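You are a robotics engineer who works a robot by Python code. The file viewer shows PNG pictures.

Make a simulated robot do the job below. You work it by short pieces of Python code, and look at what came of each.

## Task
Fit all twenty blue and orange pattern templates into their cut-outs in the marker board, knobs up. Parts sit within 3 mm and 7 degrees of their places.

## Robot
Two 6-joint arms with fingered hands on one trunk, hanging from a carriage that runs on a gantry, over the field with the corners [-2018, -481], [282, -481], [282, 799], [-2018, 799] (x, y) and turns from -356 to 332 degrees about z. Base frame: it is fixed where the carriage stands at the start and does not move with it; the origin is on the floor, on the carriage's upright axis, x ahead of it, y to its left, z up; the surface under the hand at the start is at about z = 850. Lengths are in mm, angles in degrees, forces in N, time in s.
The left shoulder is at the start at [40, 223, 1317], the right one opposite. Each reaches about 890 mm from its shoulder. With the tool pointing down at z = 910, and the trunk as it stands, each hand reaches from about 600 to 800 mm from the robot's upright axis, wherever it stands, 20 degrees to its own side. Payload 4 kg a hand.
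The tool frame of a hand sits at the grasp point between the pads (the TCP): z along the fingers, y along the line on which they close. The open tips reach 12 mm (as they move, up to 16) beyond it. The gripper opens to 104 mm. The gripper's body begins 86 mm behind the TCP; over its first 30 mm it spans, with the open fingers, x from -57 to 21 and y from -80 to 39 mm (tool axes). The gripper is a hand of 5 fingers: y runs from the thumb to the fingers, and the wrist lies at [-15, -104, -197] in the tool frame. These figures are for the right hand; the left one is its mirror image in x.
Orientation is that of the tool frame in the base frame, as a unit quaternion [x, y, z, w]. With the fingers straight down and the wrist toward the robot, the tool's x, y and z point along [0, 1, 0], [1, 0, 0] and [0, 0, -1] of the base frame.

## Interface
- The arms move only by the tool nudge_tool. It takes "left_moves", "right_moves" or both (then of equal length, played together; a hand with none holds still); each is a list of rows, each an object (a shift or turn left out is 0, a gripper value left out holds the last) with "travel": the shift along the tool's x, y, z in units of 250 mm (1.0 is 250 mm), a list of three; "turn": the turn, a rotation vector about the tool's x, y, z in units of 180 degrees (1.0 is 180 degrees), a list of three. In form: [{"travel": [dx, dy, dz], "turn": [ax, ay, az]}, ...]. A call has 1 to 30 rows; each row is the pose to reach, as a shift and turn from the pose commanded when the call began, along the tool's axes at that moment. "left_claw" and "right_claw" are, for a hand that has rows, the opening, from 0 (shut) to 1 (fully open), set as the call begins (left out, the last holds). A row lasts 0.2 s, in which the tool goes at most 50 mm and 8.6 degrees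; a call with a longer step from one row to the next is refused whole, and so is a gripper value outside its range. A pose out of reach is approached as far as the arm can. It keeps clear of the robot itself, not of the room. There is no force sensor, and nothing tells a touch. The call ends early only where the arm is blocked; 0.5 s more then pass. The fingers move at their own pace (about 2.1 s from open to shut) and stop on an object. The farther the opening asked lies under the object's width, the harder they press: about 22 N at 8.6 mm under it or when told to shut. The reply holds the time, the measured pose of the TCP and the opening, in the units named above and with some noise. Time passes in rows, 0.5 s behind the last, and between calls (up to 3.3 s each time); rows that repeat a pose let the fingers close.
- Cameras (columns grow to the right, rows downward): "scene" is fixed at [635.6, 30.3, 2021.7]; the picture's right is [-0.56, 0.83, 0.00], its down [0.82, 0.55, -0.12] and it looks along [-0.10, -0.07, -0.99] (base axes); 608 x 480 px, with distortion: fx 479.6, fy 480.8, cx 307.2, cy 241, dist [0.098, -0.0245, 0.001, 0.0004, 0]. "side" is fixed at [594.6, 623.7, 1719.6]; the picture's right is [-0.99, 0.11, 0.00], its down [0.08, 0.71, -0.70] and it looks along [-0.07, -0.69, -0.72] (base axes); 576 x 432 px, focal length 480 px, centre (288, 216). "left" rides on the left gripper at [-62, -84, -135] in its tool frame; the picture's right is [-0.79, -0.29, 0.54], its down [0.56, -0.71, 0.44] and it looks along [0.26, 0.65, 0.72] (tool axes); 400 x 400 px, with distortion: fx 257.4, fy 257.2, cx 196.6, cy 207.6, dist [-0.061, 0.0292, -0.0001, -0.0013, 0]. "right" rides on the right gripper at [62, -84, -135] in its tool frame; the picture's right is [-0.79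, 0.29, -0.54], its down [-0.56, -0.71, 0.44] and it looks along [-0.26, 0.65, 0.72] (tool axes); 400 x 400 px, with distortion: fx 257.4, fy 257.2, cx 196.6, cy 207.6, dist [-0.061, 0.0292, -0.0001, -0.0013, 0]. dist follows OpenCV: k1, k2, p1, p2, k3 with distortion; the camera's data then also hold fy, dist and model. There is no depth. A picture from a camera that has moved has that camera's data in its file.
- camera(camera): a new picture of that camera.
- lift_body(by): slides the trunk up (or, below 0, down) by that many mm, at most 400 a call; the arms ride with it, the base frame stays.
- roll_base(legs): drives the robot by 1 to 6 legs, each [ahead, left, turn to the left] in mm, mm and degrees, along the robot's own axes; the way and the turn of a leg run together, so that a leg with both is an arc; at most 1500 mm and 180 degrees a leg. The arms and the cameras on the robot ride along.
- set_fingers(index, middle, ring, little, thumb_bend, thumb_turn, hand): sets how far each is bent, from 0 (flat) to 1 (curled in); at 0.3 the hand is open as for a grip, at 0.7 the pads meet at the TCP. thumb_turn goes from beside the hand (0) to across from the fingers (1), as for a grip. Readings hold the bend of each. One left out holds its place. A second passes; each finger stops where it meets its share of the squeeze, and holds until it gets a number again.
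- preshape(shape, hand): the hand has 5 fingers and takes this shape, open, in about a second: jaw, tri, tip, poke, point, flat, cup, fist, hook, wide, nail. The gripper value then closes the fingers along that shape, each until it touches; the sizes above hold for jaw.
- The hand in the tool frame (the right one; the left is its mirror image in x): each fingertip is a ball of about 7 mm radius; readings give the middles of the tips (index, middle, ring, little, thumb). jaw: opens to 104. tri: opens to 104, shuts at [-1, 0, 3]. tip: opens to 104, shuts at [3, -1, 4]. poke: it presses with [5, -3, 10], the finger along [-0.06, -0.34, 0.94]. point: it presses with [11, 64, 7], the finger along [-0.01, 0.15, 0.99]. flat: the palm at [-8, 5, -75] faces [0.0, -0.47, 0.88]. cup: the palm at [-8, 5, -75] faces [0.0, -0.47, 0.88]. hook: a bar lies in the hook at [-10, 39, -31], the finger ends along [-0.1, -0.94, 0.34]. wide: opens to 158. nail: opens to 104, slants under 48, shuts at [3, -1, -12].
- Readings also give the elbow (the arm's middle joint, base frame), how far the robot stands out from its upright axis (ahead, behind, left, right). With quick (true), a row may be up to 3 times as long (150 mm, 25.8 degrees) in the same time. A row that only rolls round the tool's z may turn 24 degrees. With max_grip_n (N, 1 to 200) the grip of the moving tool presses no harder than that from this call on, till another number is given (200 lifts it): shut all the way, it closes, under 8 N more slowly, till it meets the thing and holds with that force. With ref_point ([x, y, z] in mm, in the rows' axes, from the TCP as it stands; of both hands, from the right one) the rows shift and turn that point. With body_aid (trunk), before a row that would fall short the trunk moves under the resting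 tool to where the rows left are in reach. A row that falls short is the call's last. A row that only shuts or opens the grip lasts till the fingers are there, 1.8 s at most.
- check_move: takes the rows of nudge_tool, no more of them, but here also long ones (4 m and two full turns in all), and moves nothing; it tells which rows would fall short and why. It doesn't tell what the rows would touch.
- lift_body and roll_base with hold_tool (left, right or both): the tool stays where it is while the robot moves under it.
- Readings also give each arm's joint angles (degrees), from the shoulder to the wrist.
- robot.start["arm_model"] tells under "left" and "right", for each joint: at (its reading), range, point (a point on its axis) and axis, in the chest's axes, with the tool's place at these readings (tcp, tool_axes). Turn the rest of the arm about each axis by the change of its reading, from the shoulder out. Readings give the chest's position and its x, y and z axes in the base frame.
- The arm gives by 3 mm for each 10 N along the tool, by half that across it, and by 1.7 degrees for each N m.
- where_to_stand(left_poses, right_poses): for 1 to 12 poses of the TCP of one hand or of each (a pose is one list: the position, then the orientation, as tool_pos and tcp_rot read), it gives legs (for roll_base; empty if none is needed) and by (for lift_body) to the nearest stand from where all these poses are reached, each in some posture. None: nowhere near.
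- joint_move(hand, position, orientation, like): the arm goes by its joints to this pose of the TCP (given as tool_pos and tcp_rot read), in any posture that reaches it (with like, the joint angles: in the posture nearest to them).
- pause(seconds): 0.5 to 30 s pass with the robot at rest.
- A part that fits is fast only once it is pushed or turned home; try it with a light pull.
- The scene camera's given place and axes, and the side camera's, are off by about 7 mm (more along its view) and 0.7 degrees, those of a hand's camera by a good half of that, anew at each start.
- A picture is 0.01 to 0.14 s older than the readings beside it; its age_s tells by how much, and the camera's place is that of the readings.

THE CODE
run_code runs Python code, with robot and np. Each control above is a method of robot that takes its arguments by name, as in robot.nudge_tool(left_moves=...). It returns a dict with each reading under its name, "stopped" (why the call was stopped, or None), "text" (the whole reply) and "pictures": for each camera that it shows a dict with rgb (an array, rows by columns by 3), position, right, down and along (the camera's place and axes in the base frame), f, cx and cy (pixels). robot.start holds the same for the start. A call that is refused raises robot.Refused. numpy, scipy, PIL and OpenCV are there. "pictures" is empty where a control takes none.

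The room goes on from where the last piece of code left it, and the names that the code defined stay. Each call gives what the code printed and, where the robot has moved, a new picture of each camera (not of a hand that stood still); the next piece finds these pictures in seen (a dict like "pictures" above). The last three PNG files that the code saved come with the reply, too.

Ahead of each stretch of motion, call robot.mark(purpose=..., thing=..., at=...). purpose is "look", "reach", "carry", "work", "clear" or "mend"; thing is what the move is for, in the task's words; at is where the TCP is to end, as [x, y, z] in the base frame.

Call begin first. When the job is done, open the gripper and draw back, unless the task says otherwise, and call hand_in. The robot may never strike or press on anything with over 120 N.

Request:
begin()

```text
The code runs in /workdir/runs/start0.
t: 0.0
left_tool_pos: [594.0, 424.3, 1082.5]
left_tcp_rot: [0.707, 0.707, 0.0, -0.001]
left_opening: 103.9
left_shape: jaw
left_bend: [0.3, 0.3, 0.3, 0.3, 0.3, 0.98]
left_fingertips: [[-11.1, 58.2, 4.0], [10.2, 59.2, 4.2], [31.0, 59.0, -0.4], [55.0, 54.9, -17.5], [0.3, -59.4, 1.4]]
left_joint angles: [35.2, 28.1, 0.0, 98.7, 28.2, -95.9, 4.1]
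left_elbow: [238.7, 387.0, 1083.4]
right_tool_pos: [461.1, -414.4, 1083.0]
right_tcp_rot: [0.707, 0.707, 0.0, 0.0]
right_opening: 103.4
right_shape: jaw
right_bend: [0.3, 0.3, 0.3, 0.3, 0.3, 0.98]
right_fingertips: [[10.9, 58.1, 2.8], [-10.4, 58.7, 3.4], [-31.6, 58.2, -0.2], [-55.2, 54.6, -17.7], [-0.9, -59.1, 1.6]]
right_joint angles: [-0.4, 69.6, 0.0, 130.1, 51.0, -73.4, 39.0]
right_elbow: [70.2, -544.8, 1195.0]
trunk travel left (down, up): [-490.0, 310.0]
robot x, y, heading: [0.8, -1.7, -0.2]
stands out: [668.0, 94.0, 487.0, 625.0]
chest position: [-1.0, -0.4, 1316.6]
chest axes: [[1.0, 0.0, 0.0], [0.0, 1.0, 0.0], [0.0, 0.0, 1.0]]
at 0 s; pictures: scene, right, left, side
```

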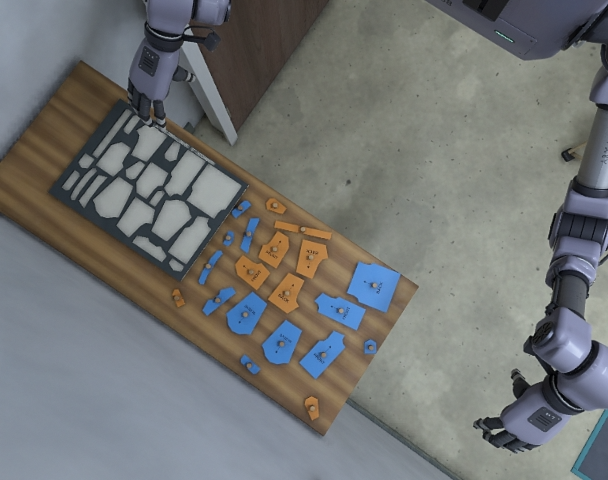

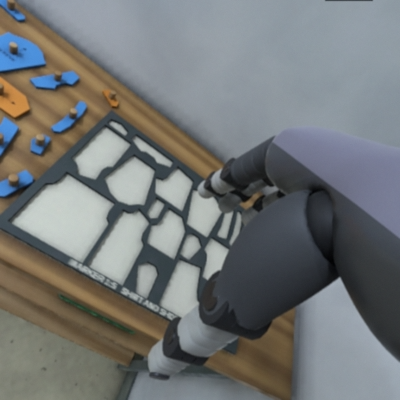

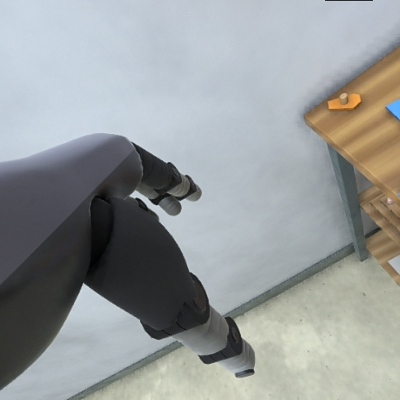

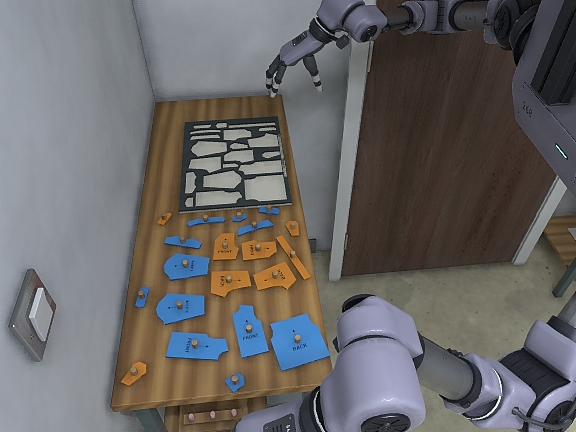

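```python
import cv2, json, os, pickle
from PIL import Image
s=robot.start
print(s.keys())
for k,v in s.items():
    if k not in('pictures','text'): print(k, v)
for k,p in s['pictures'].items():
    print(k,{a:(b if a!='rgb' else b.shape) for a,b in p.items()})
def save(name,rgb,sc=1,interp=cv2.INTER_CUBIC):
    im=cv2.resize(rgb,None,fx=sc,fy=sc,interpolation=interp) if sc!=1 else rgb
    Image.fromarray(im).save(name)
save('scene.png',s['pictures']['scene']['rgb'][40:450,0:440],3)
save('side.png',s['pictures']['side']['rgb'][80:432,100:350],4)
print(os.getcwd(), os.listdir('.'))
```

```text
dict_keys(['stopped', 'text', 't', 'left_tool_pos', 'left_tcp_rot', 'left_opening', 'left_shape', 'left_bend', 'left_fingertips', 'left_joint angles', 'left_elbow', 'right_tool_pos', 'right_tcp_rot', 'right_opening', 'right_shape', 'right_bend', 'right_fingertips', 'right_joint angles', 'right_elbow', 'trunk travel left (down, up)', 'robot x, y, heading', 'stands out', 'chest position', 'chest axes', 'pictures', 'arm_model'])
stopped None
t 0.0
left_tool_pos [594.0, 424.3, 1082.5]
left_tcp_rot [0.707, 0.707, 0.0, -0.001]
left_opening 103.9
left_shape jaw
left_bend [0.3, 0.3, 0.3, 0.3, 0.3, 0.98]
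left_fingertips [[-11.1, 58.2, 4.0], [10.2, 59.2, 4.2], [31.0, 59.0, -0.4], [55.0, 54.9, -17.5], [0.3, -59.4, 1.4]]
left_joint angles [35.2, 28.1, 0.0, 98.7, 28.2, -95.9, 4.1]
left_elbow [238.7, 387.0, 1083.4]
right_tool_pos [461.1, -414.4, 1083.0]
right_tcp_rot [0.707, 0.707, 0.0, 0.0]
right_opening 103.4
right_shape jaw
right_bend [0.3, 0.3, 0.3, 0.3, 0.3, 0.98]
right_fingertips [[10.9, 58.1, 2.8], [-10.4, 58.7, 3.4], [-31.6, 58.2, -0.2], [-55.2, 54.6, -17.7], [-0.9, -59.1, 1.6]]
right_joint angles [-0.4, 69.6, 0.0, 130.1, 51.0, -73.4, 39.0]
right_elbow [70.2, -544.8, 1195.0]
trunk travel left (down, up) [-490.0, 310.0]
robot x, y, heading [0.8, -1.7, -0.2]
stands out [668.0, 94.0, 487.0, 625.0]
chest position [-1.0, -0.4, 1316.6]
chest axes [[1.0, 0.0, 0.0], [0.0, 1.0, 0.0], [0.0, 0.0, 1.0]]
arm_model {'left': {'at': [35.24, 28.1, 0.0, 98.69, 28.25, -95.9, 4.1], 'range': [[-66.0, 170.0], [-23.0, 147.0], [0.0, 0.0], [2.0, 144.0], [-164.0, 164.0], [-115.0, 115.0], [-172.0, 172.0]], 'point': [[40.0, 152.4, 0.0], [40.0, 223.0, 0.0], [92.5, 271.6, -74.4], [239.9, 385.1, -230.4], [331.1, 392.1, -182.2], [488.0, 439.6, -36.9], [521.2, 439.6, -80.8]], 'axis': [[0.0, -1.0, 0.0], [0.8167, 0.0, 0.577], [0.0, 0.0, 0.0], [0.2718, -0.8821, -0.3847], [-0.7305, 0.0711, -0.6792], [-0.0571, -0.9974, -0.0431], [-0.6019, 0.0, 0.7986]], 'slides': [False, False, False, False, False, False, False], 'tcp': [592.5, 424.6, -234.1], 'tool_axes': [[0.0, 1.0, 0.0], [1.0, 0.0, 0.0001], [0.0001, 0.0, -1.0]]}, 'right': {'at': [-0.36, 69.58, 0.0, 130.1, 51.03, -73.43, 39.0], 'range': [[-66.0, 170.0], [-23.0, 147.0], [0.0, 0.0], [2.0, 144.0], [-164.0, 164.0], [-115.0, 115.0], [-172.0, 172.0]], 'point': [[40.0, -152.3, 0.0], [40.0, -223.0, 0.0], [39.8, -319.7, -36.0], [69.5, -545.5, -120.3], [164.7, -507.5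, -106.7], [357.1, -429.3, -36.8], [390.2, -429.3, -80.7]], 'axis': [[0.0, -1.0, 0.0], [-1.0, 0.0, 0.0062], [0.0, 0.0, 0.0], [0.0058, -0.349, 0.9371], [0.7663, 0.6036, 0.22], [0.5031, -0.7768, 0.3788], [0.6015, 0.0, -0.7989]], 'slides': [False, False, False, False, False, False, False], 'tcp': [461.5, -414.4, -234.1], 'tool_axes': [[-0.0004, 1.0, -0.0003], [1.0, 0.0004, -0.0004], [-0.0004, -0.0003, -1.0]]}}
scene {'position': array([ 635.6,   30.3, 2021.7]), 'right': array([-0.5563,  0.831 ,  0.    ]), 'down': array([ 0.8249,  0.5523, -0.1201]), 'along': array([-0.0998, -0.0668, -0.9928]), 'f': 479.6, 'cx': 307.2, 'cy': 241.0, 'fy': 480.8, 'dist': array([ 0.098 , -0.0245,  0.001 ,  0.0004,  0.    ]), 'model': 'radial', 'age_s': 0.048, 'rgb': (480, 608, 3)}
right {'position': array([ 379.5, -354.6, 1219.3]), 'right': array([ 0.289 , -0.7882,  0.5434]), 'down': array([-0.7056, -0.559 , -0.4356]), 'along': array([ 0.647 , -0.2575, -0.7177]), 'f': 257.4, 'cx': 196.6, 'cy': 207.6, 'fy': 257.2, 'dist': array([-0.061 ,  0.0292, -0.0001, -0.0013,  0.    ]), 'model': 'radial', 'age_s': 0.018, 'rgb': (400, 400, 3)}
left {'position': array([ 507.8,  361.5, 1217.2]), 'right': array([-0.2877, -0.7889, -0.543 ]), 'down': array([-0.707 ,  0.5574, -0.4352]), 'along': array([ 0.6461,  0.2587, -0.7181]), 'f': 257.4, 'cx': 196.6, 'cy': 207.6, 'fy': 257.2, 'dist': array([-0.061 ,  0.0292, -0.0001, -0.0013,  0.    ]), 'model': 'radial', 'age_s': 0.043, 'rgb': (400, 400, 3)}
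side {'position': array([ 594.6,  623.7, 1719.6]), 'right': array([-0.9944,  0.1061,  0.    ]), 'down': array([ 0.0762,  0.7143, -0.6957]), 'along': array([-0.0738, -0.6918, -0.7183]), 'f': 480.2, 'cx': 288.0, 'cy': 216.0, 'age_s': 0.025, 'rgb': (432, 576, 3)}
/workdir/runs/start0 ['now.json', '.link', '.new', '.mark', 'scene.png', '.shown', 'printed.txt', 'pics', 'side.png']
at 0 s; pictures: scene.png, side.png
```

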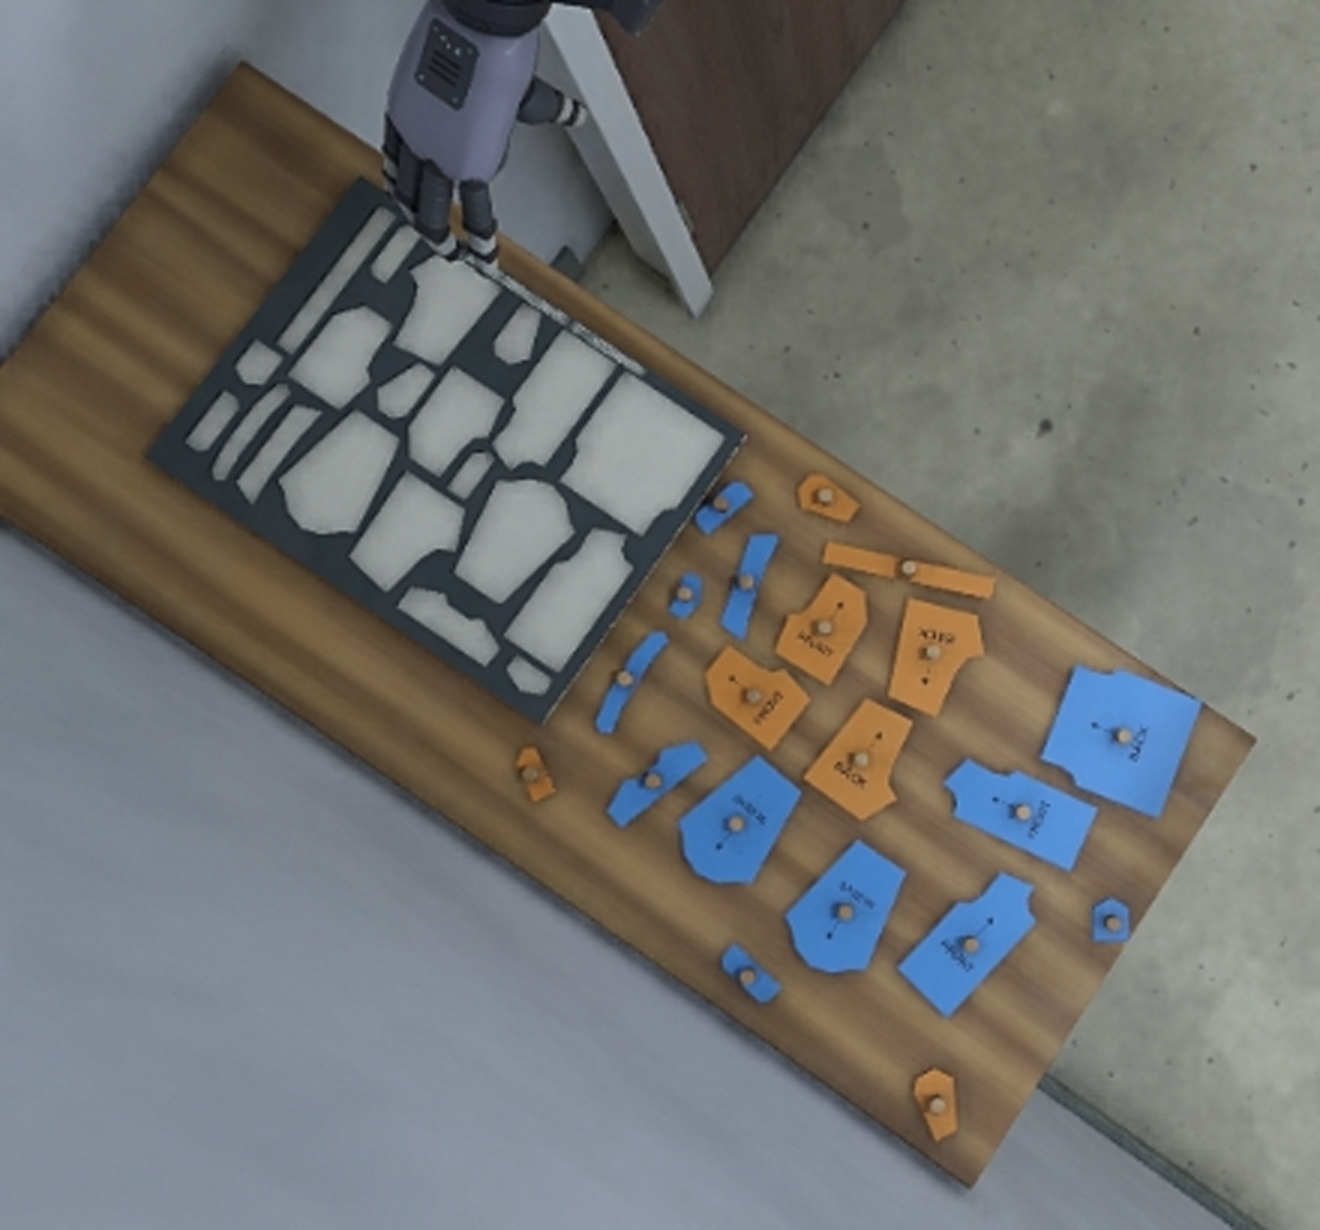

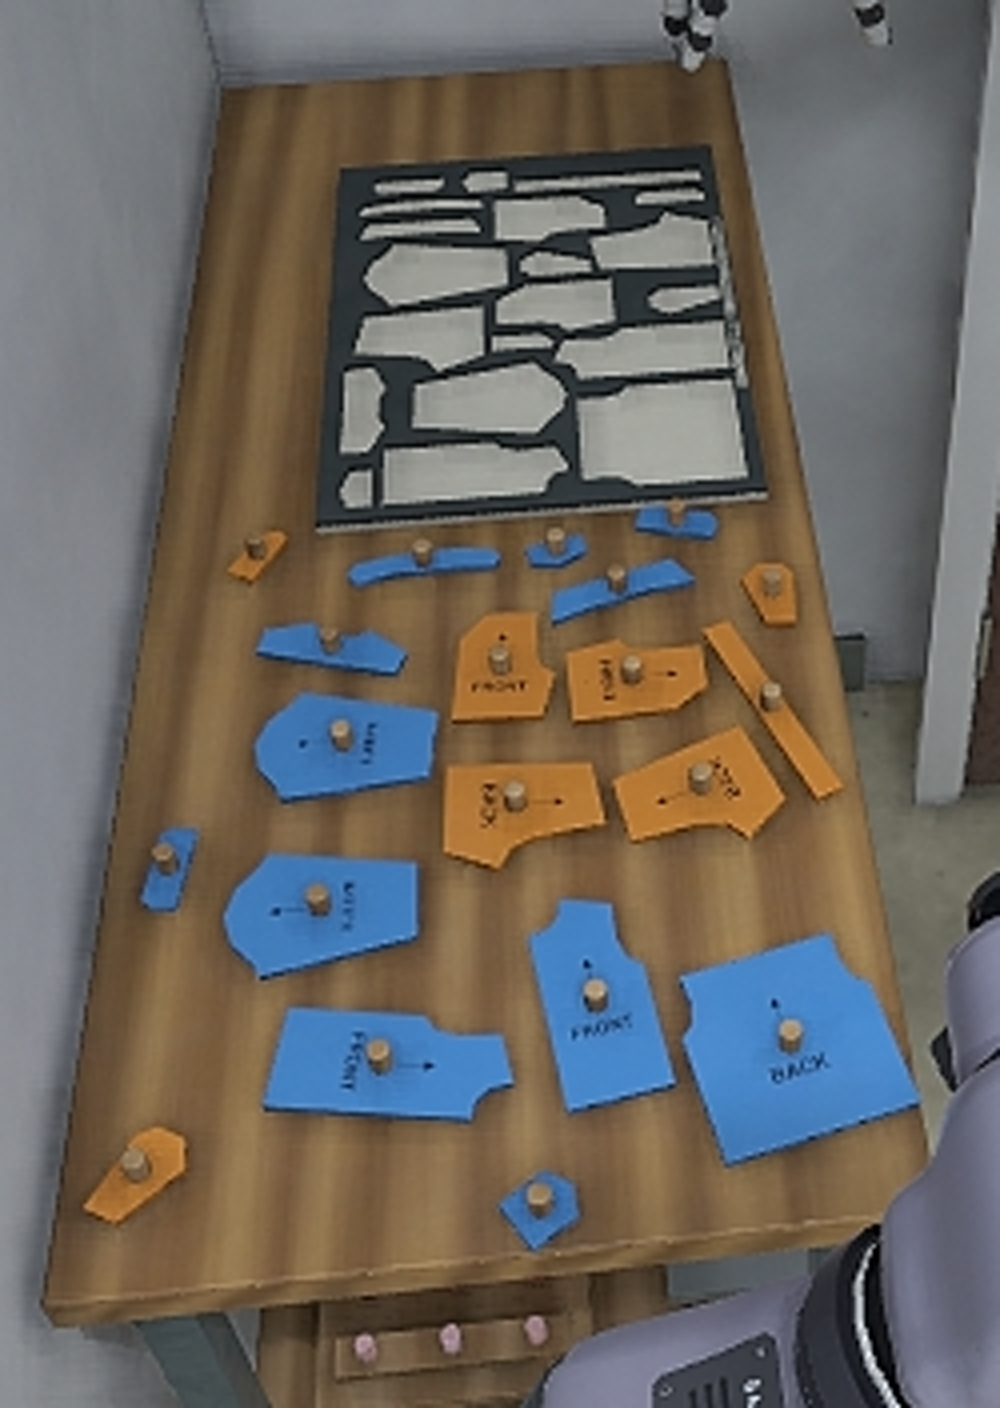

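```python
import time
from scipy.spatial.transform import Rotation as Rot
from scipy.optimize import least_squares
def camd(p):
    c={k:(np.array(v,float) if k in('position','right','down','along','dist') else v) for k,v in p.items() if k!='rgb'}
    c.setdefault('fy',c['f']); c.setdefault('dist',np.zeros(5))
    R=np.array([c['right'],c['down'],c['along']]); u,_,vt=np.linalg.svd(R); c['R']=u@vt
    return c
def proj(c,P):
    P=np.asarray(P,float); q=(P-c['position'])@c['R'].T
    x=q[...,0]/q[...,2]; y=q[...,1]/q[...,2]
    k1,k2,p1,p2,k3=c['dist']; r2=x*x+y*y; r2=np.minimum(r2,3); f=1+k1*r2+k2*r2*r2+k3*r2**3
    xd=x*f+2*p1*x*y+p2*(r2+2*x*x); yd=y*f+p1*(r2+2*y*y)+2*p2*x*y
    return np.stack([c['f']*xd+c['cx'],c['fy']*yd+c['cy']],-1)
def ray(c,uv):
    uv=np.asarray(uv,float); xd=(uv[...,0]-c['cx'])/c['f']; yd=(uv[...,1]-c['cy'])/c['fy']
    k1,k2,p1,p2,k3=c['dist']; x=xd.copy(); y=yd.copy()
    for i in range(20):
        r2=x*x+y*y; f=1+k1*r2+k2*r2*r2+k3*r2**3
        x=(xd-2*p1*x*y-p2*(r2+2*x*x))/f; y=(yd-p1*(r2+2*y*y)-2*p2*x*y)/f
    return np.stack([x,y,np.ones_like(x)],-1)@c['R']
def back(c,uv,z):
    d=ray(c,uv); t=(z-c['position'][2])/d[...,2]
    return c['position']+d*t[...,None]
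def avg(cam,n=8):
    ims=[];ps=[]
    for i in range(n):
        r=robot.camera(camera=cam); p=r['pictures'][cam]; ims.append(p['rgb'].astype(np.float32)); ps.append(p)
    return np.mean(ims,0),ps,ims,r
t0=time.time()
A={}
for cam in('scene','side','right','left'):
    A[cam]=avg(cam,10)
    print(cam,np.std(A[cam][2],0).mean(),time.time()-t0,A[cam][3].get('t'),[p['position'] for p in A[cam][1][:4]])
print(A['right'][3].keys()); print(A['right'][3]['text'])
```

```text
scene 0.7064115 7.843130826950073 None [array([ 635.6,   30.3, 2021.7]), array([ 635.6,   30.3, 2021.7]), array([ 635.6,   30.3, 2021.7]), array([ 635.6,   30.3, 2021.7])]
side 0.70604604 12.717500686645508 None [array([ 594.6,  623.7, 1719.6]), array([ 594.6,  623.7, 1719.6]), array([ 594.6,  623.7, 1719.6]), array([ 594.6,  623.7, 1719.6])]
right 3.8532557 17.057861328125 None [array([ 379.5, -354.6, 1219.3]), array([ 379.5, -354.6, 1219.3]), array([ 379.5, -354.6, 1219.3]), array([ 379.5, -354.6, 1219.3])]
left 5.958232 21.30991506576538 None [array([ 507.8,  361.5, 1217.2]), array([ 507.8,  361.5, 1217.2]), array([ 507.8,  361.5, 1217.2]), array([ 507.8,  361.5, 1217.2])]
dict_keys(['stopped', 'text', 'taken', 'pictures'])
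taken
at 0 s; pictures: none, as the robot has not moved
```

```python
C0={k:camd(A[k][1][0]) for k in A}; I0={k:A[k][0] for k in A}
def rect(c,img,x0,x1,y0,y1,z,s=2,interp=cv2.INTER_CUBIC):
    # view from above: image up=+x, image left=+y
    xs=x1-(np.arange(int((x1-x0)*s))+.5)/s; ys=y1-(np.arange(int((y1-y0)*s))+.5)/s
    X,Y=np.meshgrid(xs,ys,indexing='ij'); P=np.stack([X,Y,np.full_like(X,z)],-1)
    uv=proj(c,P).astype(np.float32)
    return cv2.remap(img.astype(np.float32),uv[...,0],uv[...,1],interp)
def u8(a): return np.clip(a,0,255).astype(np.uint8)
def grid(im,x0,x1,y0,y1,s,step=50):
    im=u8(im).copy()
    for x in range(int(np.ceil(x0/step))*step,int(x1),step):
        r=int((x1-x)*s); cv2.line(im,(0,r),(12,r),(255,255,0),1); cv2.putText(im,str(x),(14,r+4),0,.4,(255,255,0),1)
    for y in range(int(np.ceil(y0/step))*step,int(y1),step):
        r=int((y1-y)*s); cv2.line(im,(r,0),(r,12),(255,255,0),1); cv2.putText(im,str(y),(r-14,24),0,.4,(255,255,0),1)
    return im
B=(400,950,-800,350)
for k in('scene','side','right'):
    save(k+'_r.png',grid(rect(C0[k],I0[k],*B,850,1.4),*B,1.4))
```

```text
at 0 s; pictures: scene_r.png, side_r.png, right_r.png
```

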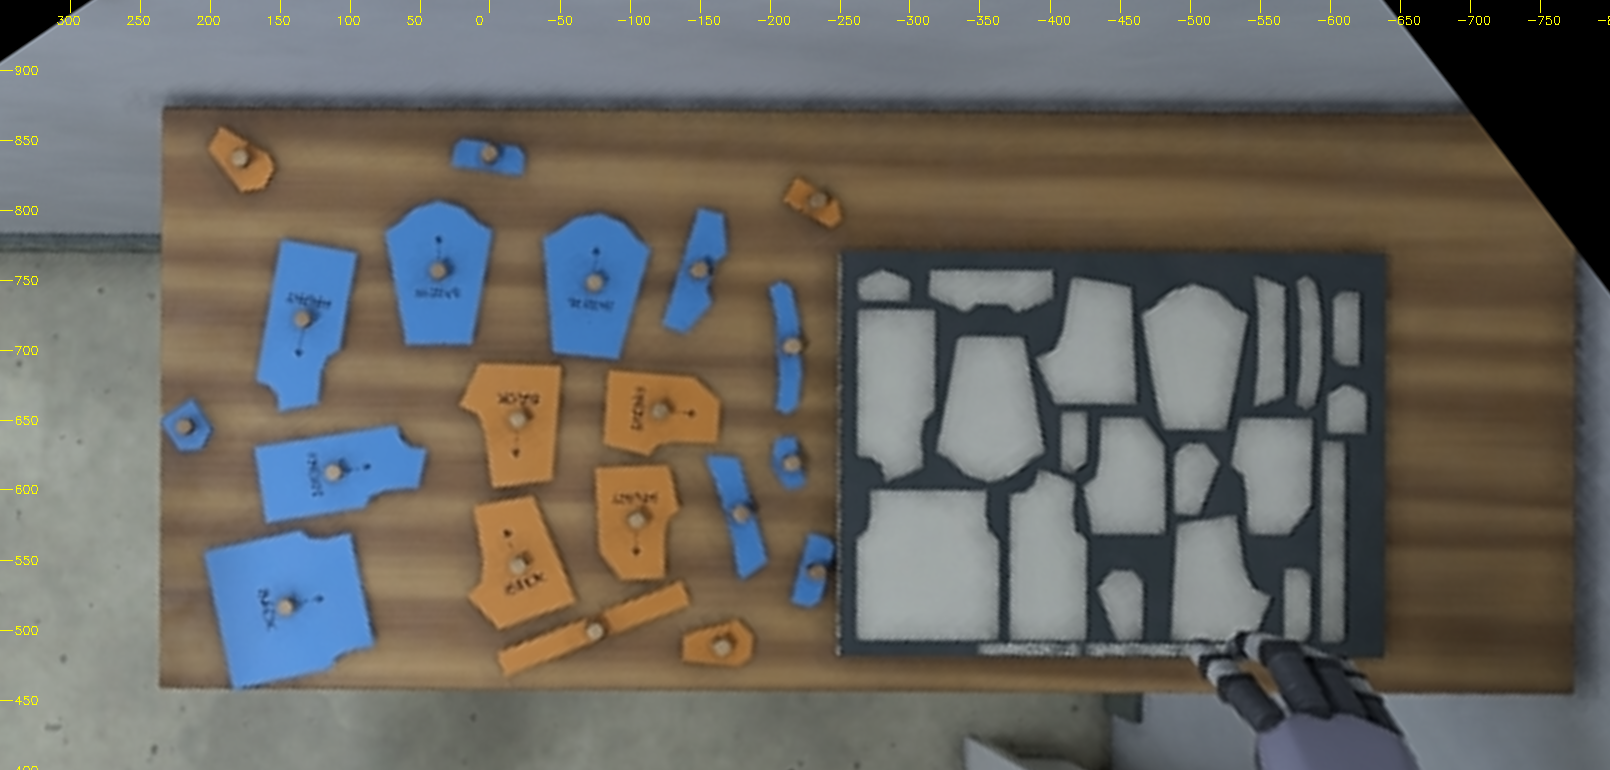

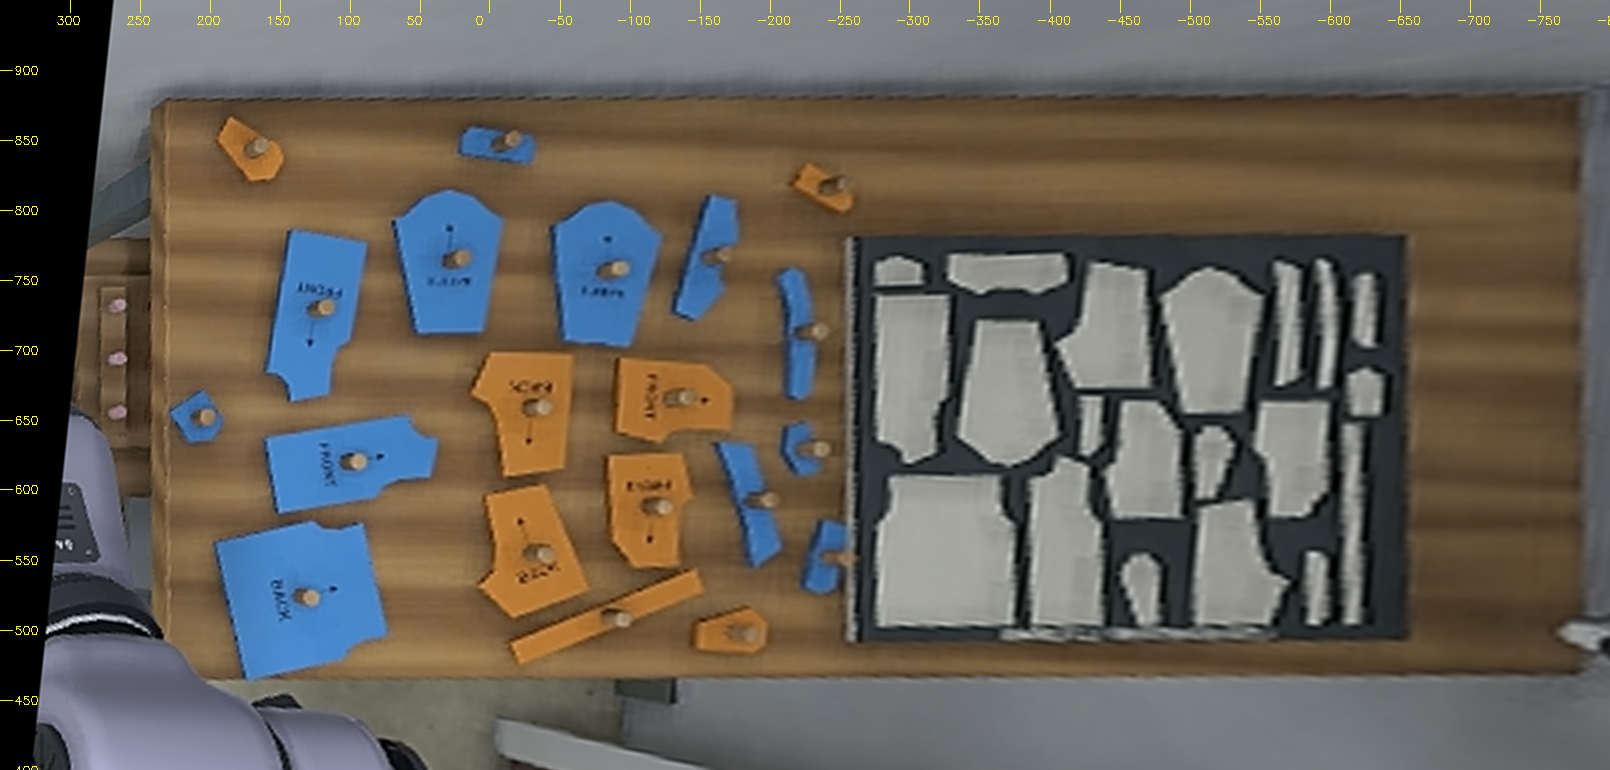

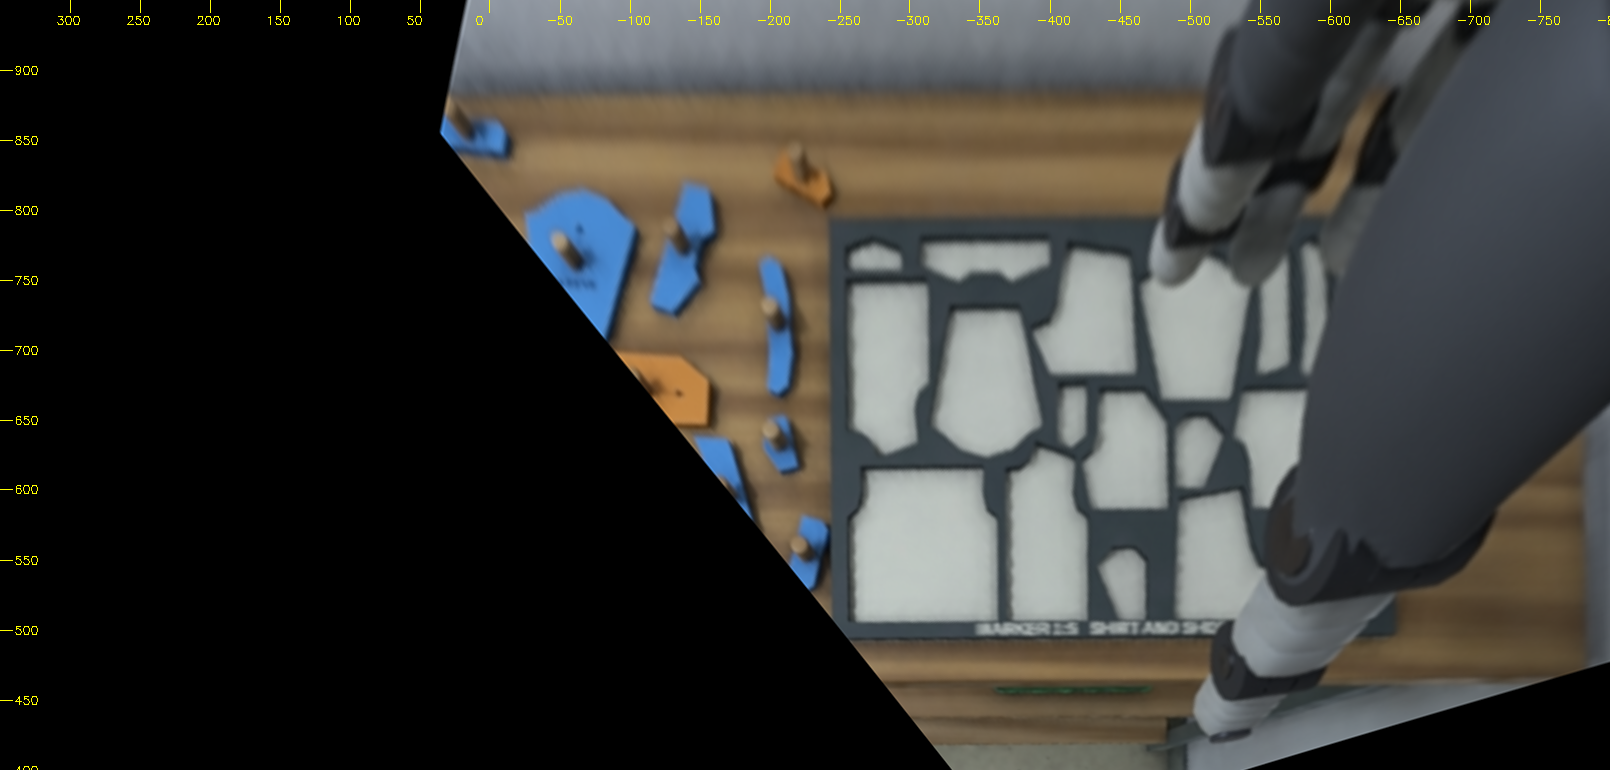

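```python
B=(450,880,-260,240)
save('a.png',grid(rect(C0['scene'],I0['scene'],*B,854,3),*B,3,25))
B=(470,790,-650,-240)
save('b.png',grid(rect(C0['scene'],I0['scene'],*B,856,3.6),*B,3.6,25))
save('c.png',u8(I0['right']),3.5)
```

```text
at 0 s; pictures: a.png, b.png, c.png
```

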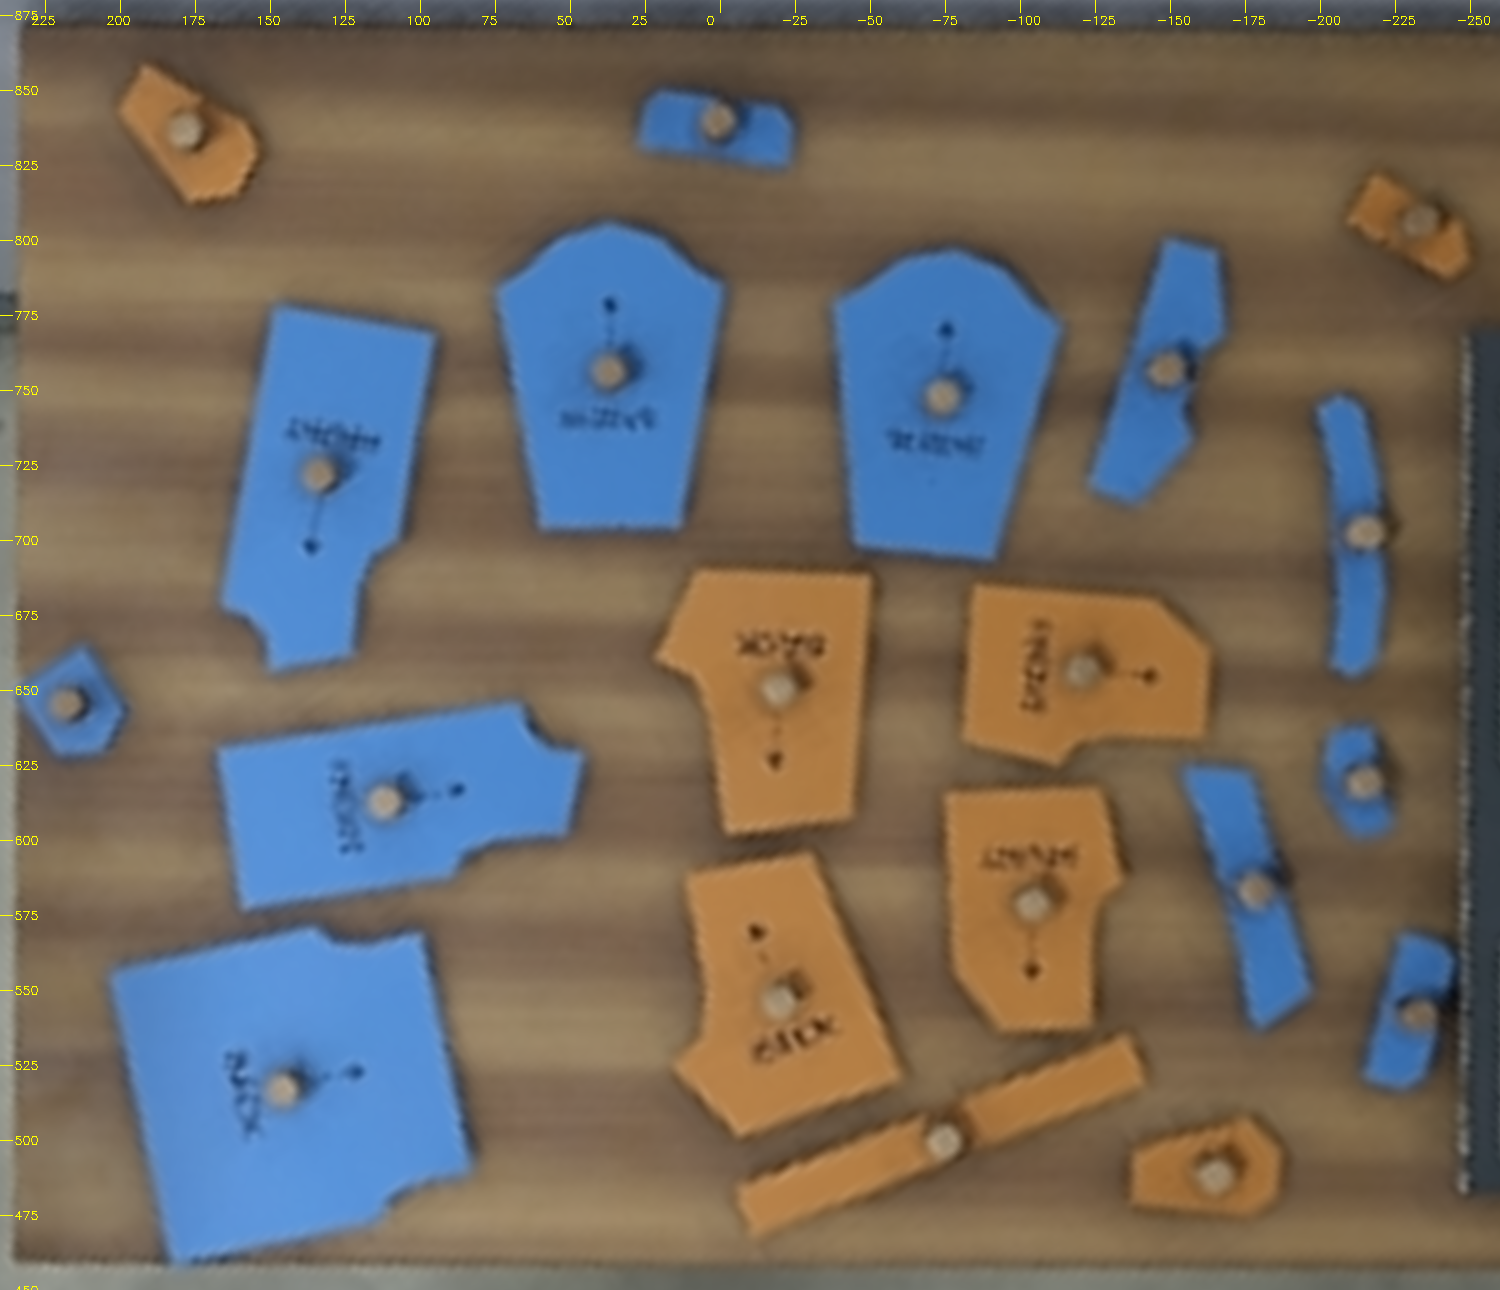

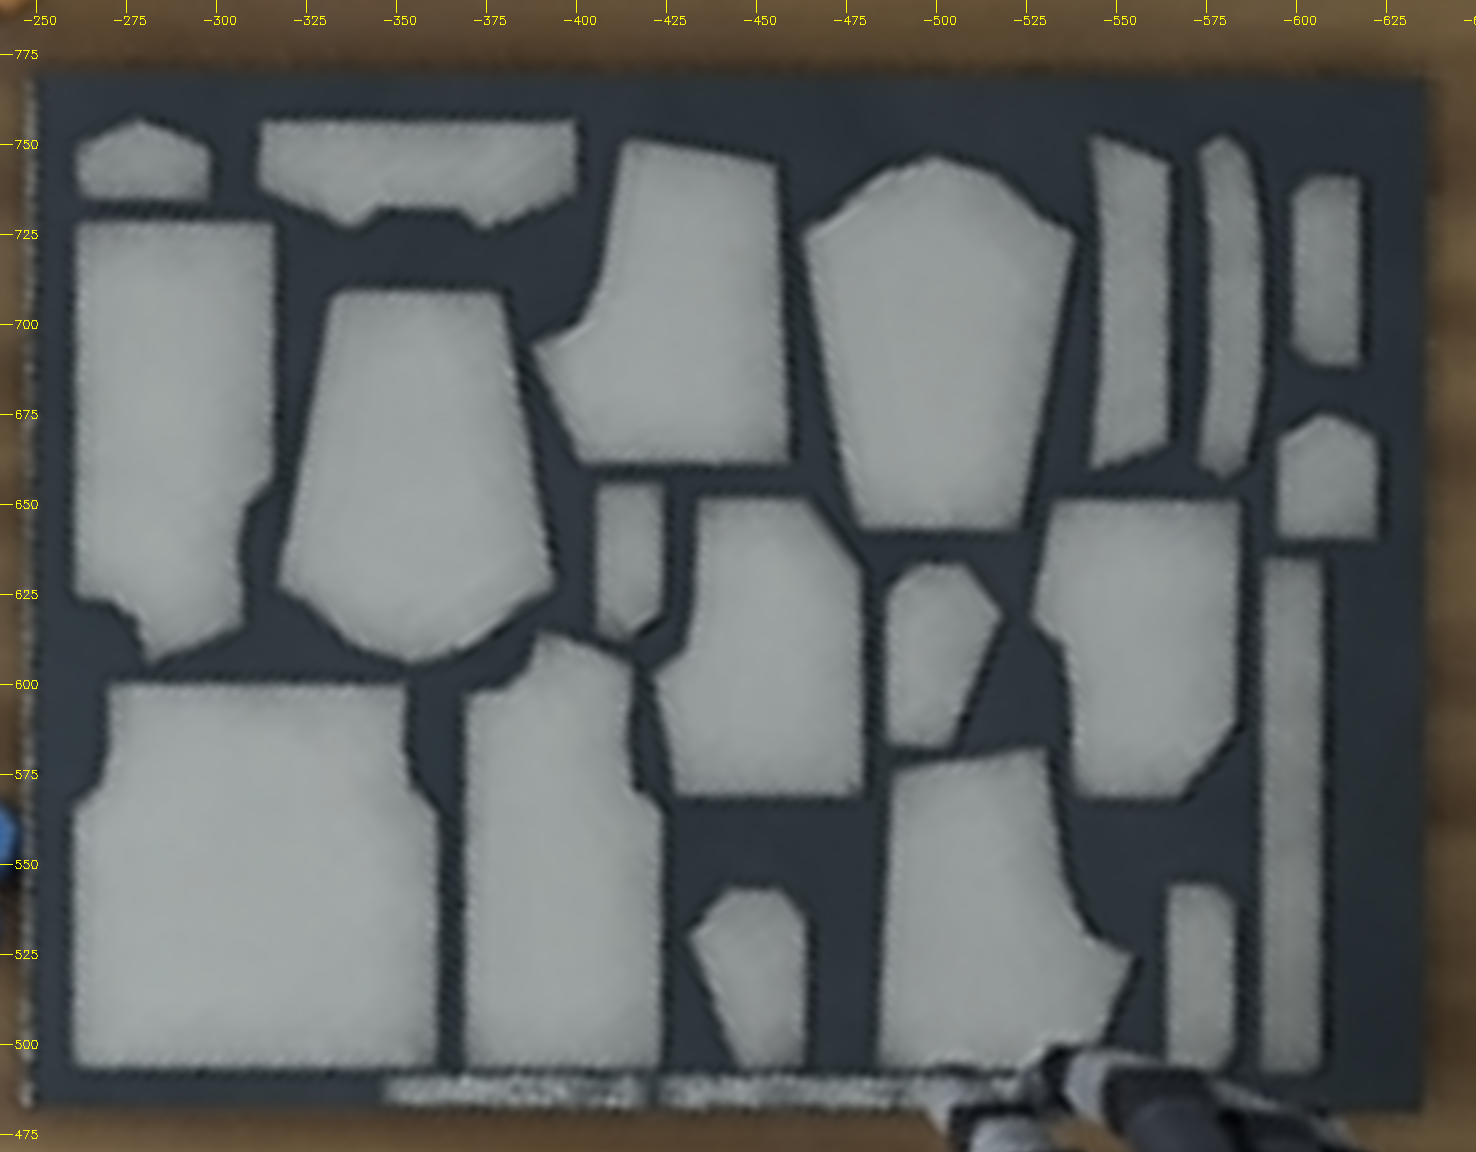

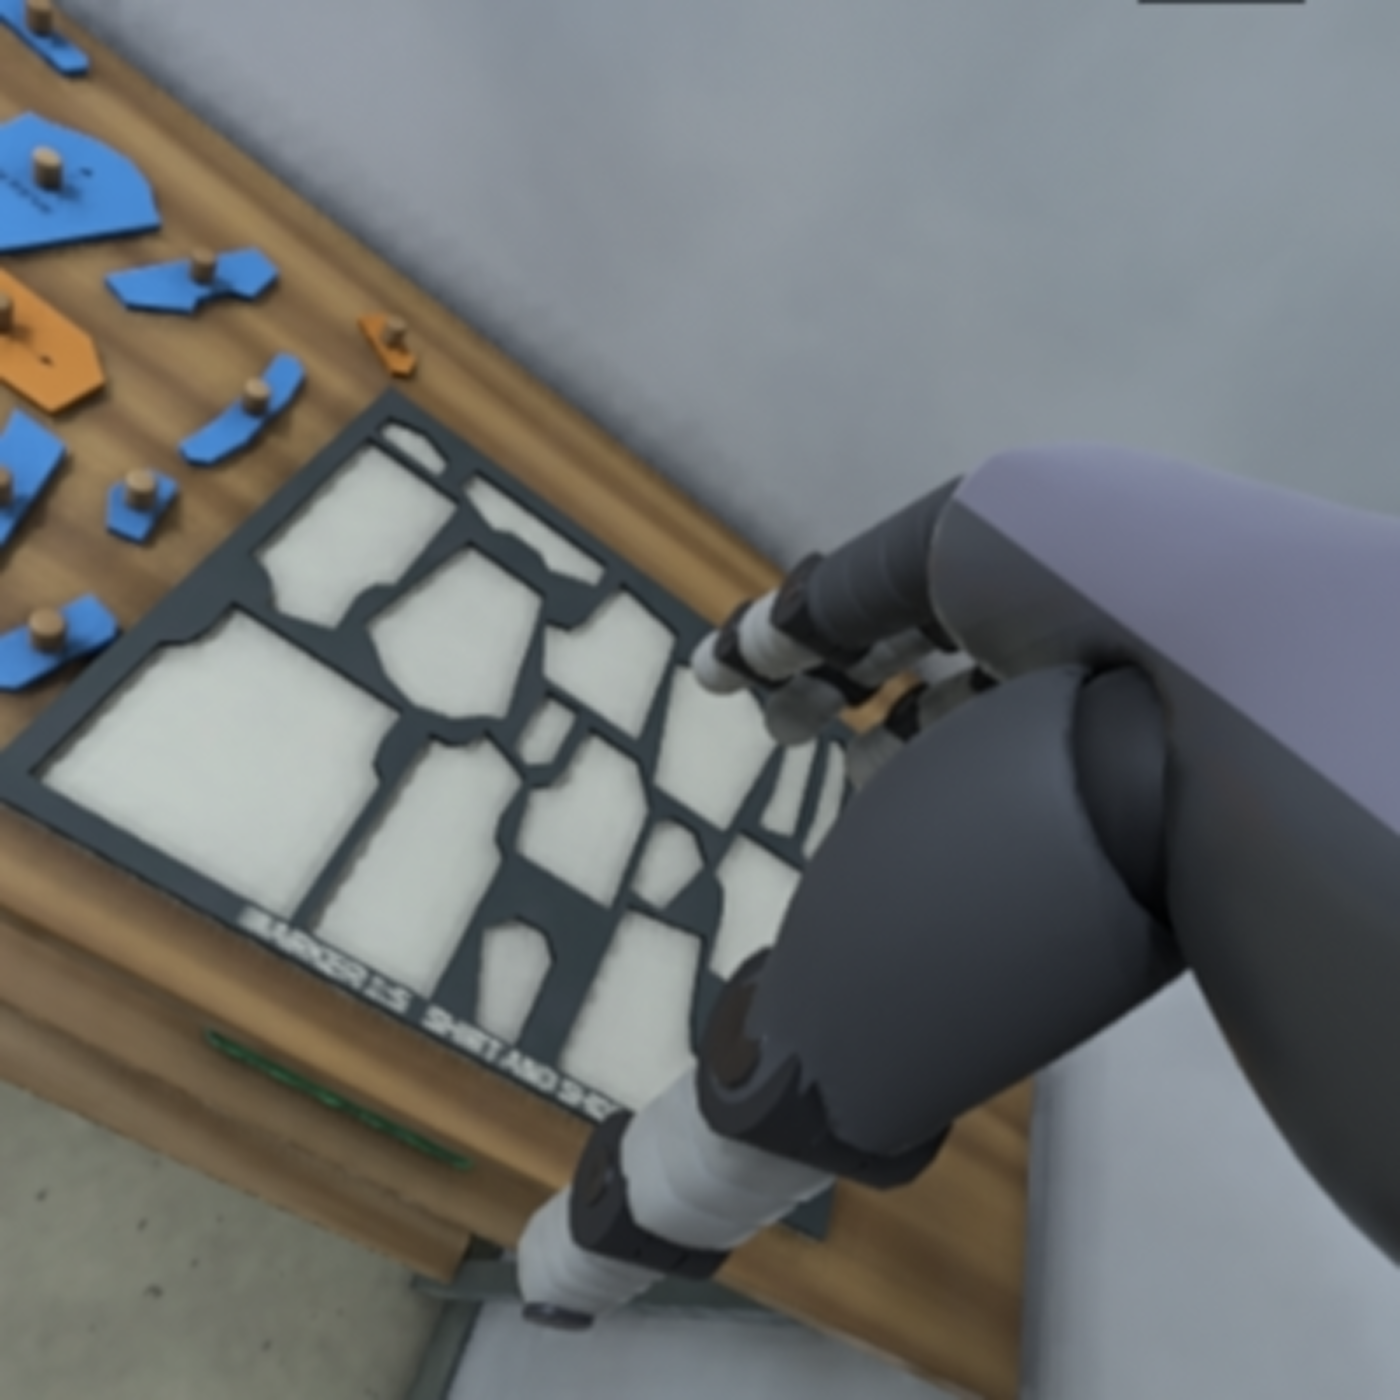

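```python
Hpx={
'flap':[(77,200),(77,150),(142,118),(211,150),(211,200)],
'yoke':[(260,120),(578,120),(578,190),(488,230),(462,207),(380,207),(352,230),(260,188)],
'front1':[(76,220),(276,220),(276,480),(247,505),(240,555),(245,625),(148,665),(135,622),(110,602),(76,597)],
'sleeve1':[(332,290),(503,290),(556,588),(515,608),(470,645),(417,665),(362,646),(318,610),(277,585)],
'oback1':[(622,138),(778,165),(790,464),(580,464),(532,345),(582,320),(603,270)],
'sleeve2':[(804,237),(843,212),(885,174),(937,154),(995,174),(1038,213),(1076,236),(1022,531),(857,531)],
'collar':[(1090,133),(1171,163),(1171,440),(1090,472),(1100,370),(1100,240)],
'stand':[(1198,152),(1225,134),(1250,155),(1265,240),(1265,370),(1252,460),(1225,480),(1198,462),(1207,370),(1207,240)],
'cuff1':[(1292,197),(1315,175),(1362,175),(1362,367),(1315,367),(1292,347)],
'pocket':[(1277,540),(1277,437),(1328,412),(1379,437),(1379,540)],
'band':[(1262,557),(1324,557),(1324,1073),(1262,1073)],
'ofront1':[(1052,498),(1242,498),(1240,725),(1180,800),(1075,800),(1070,700),(1060,645),(1031,618)],
'opock1':[(886,748),(886,590),(915,563),(965,563),(1003,613),(950,748)],
'ofront2':[(697,496),(807,496),(864,570),(864,797),(675,797),(654,675),(685,650),(694,590)],
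'fly':[(596,482),(665,482),(665,615),(630,640),(596,627)],
'back':[(108,682),(407,682),(407,745),(415,790),(440,812),(440,1069),(74,1069),(74,808),(100,787),(109,745)],
'front2':[(466,692),(505,688),(528,670),(540,630),(634,665),(630,735),(637,788),(664,812),(664,1069),(466,1069)],
'opock2':[(688,935),(728,887),(780,887),(807,915),(807,1069),(740,1069)],
'oback2':[(891,767),(1046,745),(1066,885),(1090,930),(1137,957),(1092,1069),(878,1069)],
'cuff2':[(1166,883),(1213,883),(1236,903),(1236,1050),(1213,1071),(1166,1071)]}
def area(p): return .5*np.sum(p[:,0]*np.roll(p[:,1],-1)-p[:,1]*np.roll(p[:,0],-1))
def centroid(p):
    q=np.roll(p,-1,0); cr=p[:,0]*q[:,1]-p[:,1]*q[:,0]; return ((p+q)*cr[:,None]).sum(0)/(3*cr.sum())
H0={}
for k,v in Hpx.items():
    v=np.array(v,float); p=np.c_[790-v[:,1]/3.6,-240-v[:,0]/3.6]
    if area(p)<0: p=p[::-1]
    H0[k]=p
Kpx={'opockA':(185,130),'cuffA':(718,120),'fly':(1420,220),'frontB':(318,473),'sleeveA':(608,371),'sleeveB':(942,396),'yoke':(1166,369),'stand':(1365,531),'pocket':(67,705),'frontA':(384,801),'obackA':(779,689),'ofrontA':(1082,669),'flap':(1365,782),'collar':(1255,889),'ofrontB':(1033,903),'obackB':(779,1000),'back':(281,1089),'band':(944,1141),'opockB':(1214,1175),'cuffB':(1419,1014)}
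K0={k:np.array([880-v[1]/3,240-v[0]/3]) for k,v in Kpx.items()}
B=(440,890,-270,250); S=2
im=rect(C0['scene'],I0['scene'],*B,854,S)
blue=(im[...,2]-im[...,0]>45); orange=(im[...,0]-im[...,2]>85)&(im[...,0]>135)
m=(blue|orange).astype(np.uint8)
def topx(p,B=B,S=S): p=np.asarray(p); return np.stack([(B[3]-p[...,1])*S-.5,(B[1]-p[...,0])*S-.5],-1)
for k,p in K0.items(): cv2.circle(m,tuple(int(a) for a in topx(p)),int(7.5*S),1,-1)
from scipy import ndimage as ndi
m=ndi.binary_closing(m,iterations=3); m=ndi.binary_fill_holes(m)
lab,n=ndi.label(m); print(n)
def R2(a): a=np.radians(a); return np.array([[np.cos(a),-np.sin(a)],[np.sin(a),np.cos(a)]])
match={}
for k,p in K0.items():
    u=topx(p).astype(int); mk=lab==lab[u[1],u[0]]
    r,c=np.nonzero(mk); cen=np.array([B[1]-(r.mean()+.5)/S,B[3]-(c.mean()+.5)/S]); ar=mk.sum()/S/S
    res=[]
    for h,q in H0.items():
        if not .65<area(q)/ar<1.6: continue
        q=q-centroid(q); best=[]
        for a in range(-180,180,2):
            t=np.zeros(mk.shape,np.uint8); cv2.fillPoly(t,[np.round(topx(q@R2(a).T+cen)*16).astype(np.int32)],1,shift=4)
            i=t[r,c].sum(); best.append((i/(t.sum()+len(r)-i),a))
        best.sort(reverse=True); res.append((round(best[0][0],3),h,best[0][1]))
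        o=[b for b in best if abs((b[1]-best[0][1]+180)%360-180)>30][0]; res.append((round(o[0],3),h,o[1]))
    res.sort(reverse=True); match[k]=(cen,res)
    print(k,cen.round(1),'knob-cen',(p-cen).round(1),int(ar),[(float(a),b,c) for a,b,c in res[:4]])
save('m.png',u8(m*255))
```

```text
21
opockA [833.2 176.8] knob-cen [3.5 1.5] 829 [(0.768, 'fly', -130), (0.743, 'fly', 52), (0.704, 'cuff2', -130), (0.703, 'cuff2', 48)]
cuffA [837.2   1. ] knob-cen [ 2.8 -0.4] 909 [(0.899, 'cuff2', 82), (0.88, 'cuff1', -98), (0.867, 'cuff2', -98), (0.857, 'cuff1', 82)]
fly [ 805.7 -231.1] knob-cen [ 1.  -2.2] 421 []
frontB [720.9 132. ] knob-cen [1.5 2. ] 5794 [(0.952, 'front1', -10), (0.884, 'front2', 166), (0.827, 'front2', -20), (0.8, 'front1', 170)]
sleeveA [754.7  36.6] knob-cen [1.6 0.8] 5923 [(0.973, 'sleeve2', 0), (0.963, 'sleeve1', -180), (0.821, 'oback2', 168), (0.816, 'oback1', -170)]
sleeveB [746.2 -73.1] knob-cen [ 1.8 -0.9] 5909 [(0.972, 'sleeve2', -6), (0.963, 'sleeve1', 176), (0.818, 'oback1', -174), (0.817, 'oback2', 162)]
yoke [ 755.7 -147. ] knob-cen [ 1.3 -1.7] 1973 [(0.865, 'yoke', 72), (0.809, 'collar', -18), (0.804, 'yoke', -106), (0.797, 'collar', 164)]
stand [ 701.7 -211.7] knob-cen [ 1.3 -3.3] 1314 [(0.874, 'stand', 2), (0.713, 'stand', -176), (0.703, 'collar', 0), (0.652, 'collar', -180)]
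pocket [644.8 215.3] knob-cen [0.2 2.3] 811 [(0.878, 'pocket', -148), (0.856, 'pocket', 34), (0.712, 'flap', 90), (0.696, 'flap', -34)]
frontA [612.8 110.6] knob-cen [0.2 1.4] 5808 [(0.963, 'front2', -80), (0.883, 'front1', 102), (0.818, 'front1', -72), (0.804, 'front2', 98)]
obackA [650.3 -19.3] knob-cen [ 0.  -0.4] 4305 [(0.9, 'ofront1', 0), (0.877, 'oback2', 174), (0.86, 'ofront2', -174), (0.841, 'oback1', -164)]
ofrontA [ 656.1 -119.6] knob-cen [ 0.9 -1.1] 3640 [(0.872, 'ofront1', 82), (0.825, 'ofront2', -86), (0.773, 'ofront2', 100), (0.751, 'ofront1', -104)]
flap [ 619.6 -212.3] knob-cen [-0.3 -2.7] 563 [(0.802, 'flap', 108), (0.767, 'flap', -80), (0.688, 'fly', -176), (0.686, 'fly', 16)]
collar [ 583.1 -177. ] knob-cen [ 0.6 -1.3] 1625 [(0.893, 'collar', 16), (0.799, 'collar', -164), (0.78, 'stand', 14), (0.717, 'yoke', 104)]
ofrontB [ 579.8 -103. ] knob-cen [-0.8 -1.3] 3640 [(0.872, 'ofront2', -178), (0.828, 'ofront1', -6), (0.769, 'ofront1', 168), (0.754, 'ofront2', 12)]
obackB [547.2 -19.8] knob-cen [-0.5  0.1] 4383 [(0.897, 'ofront2', 16), (0.892, 'oback1', 18), (0.857, 'ofront1', -170), (0.843, 'oback2', 4)]
back [517.9 144.1] knob-cen [-0.9  2.3] 10074 [(0.961, 'back', -78), (0.863, 'back', -176)]
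band [489.2 -43.6] knob-cen [ 10.4 -31.1] 1133 [(0.745, 'stand', 110), (0.722, 'stand', -70), (0.634, 'collar', -70), (0.631, 'collar', 110)]
opockB [ 489.9 -163.2] knob-cen [-1.5 -1.5] 1029 [(0.784, 'opock1', -72), (0.784, 'fly', 94), (0.784, 'fly', -88), (0.776, 'opock2', -92)]
cuffB [ 542.5 -230.1] knob-cen [-0.5 -2.9] 925 [(0.904, 'cuff2', -16), (0.881, 'cuff1', 164), (0.878, 'cuff2', 164), (0.865, 'cuff1', -16)]
at 0 s; pictures: m.png
```

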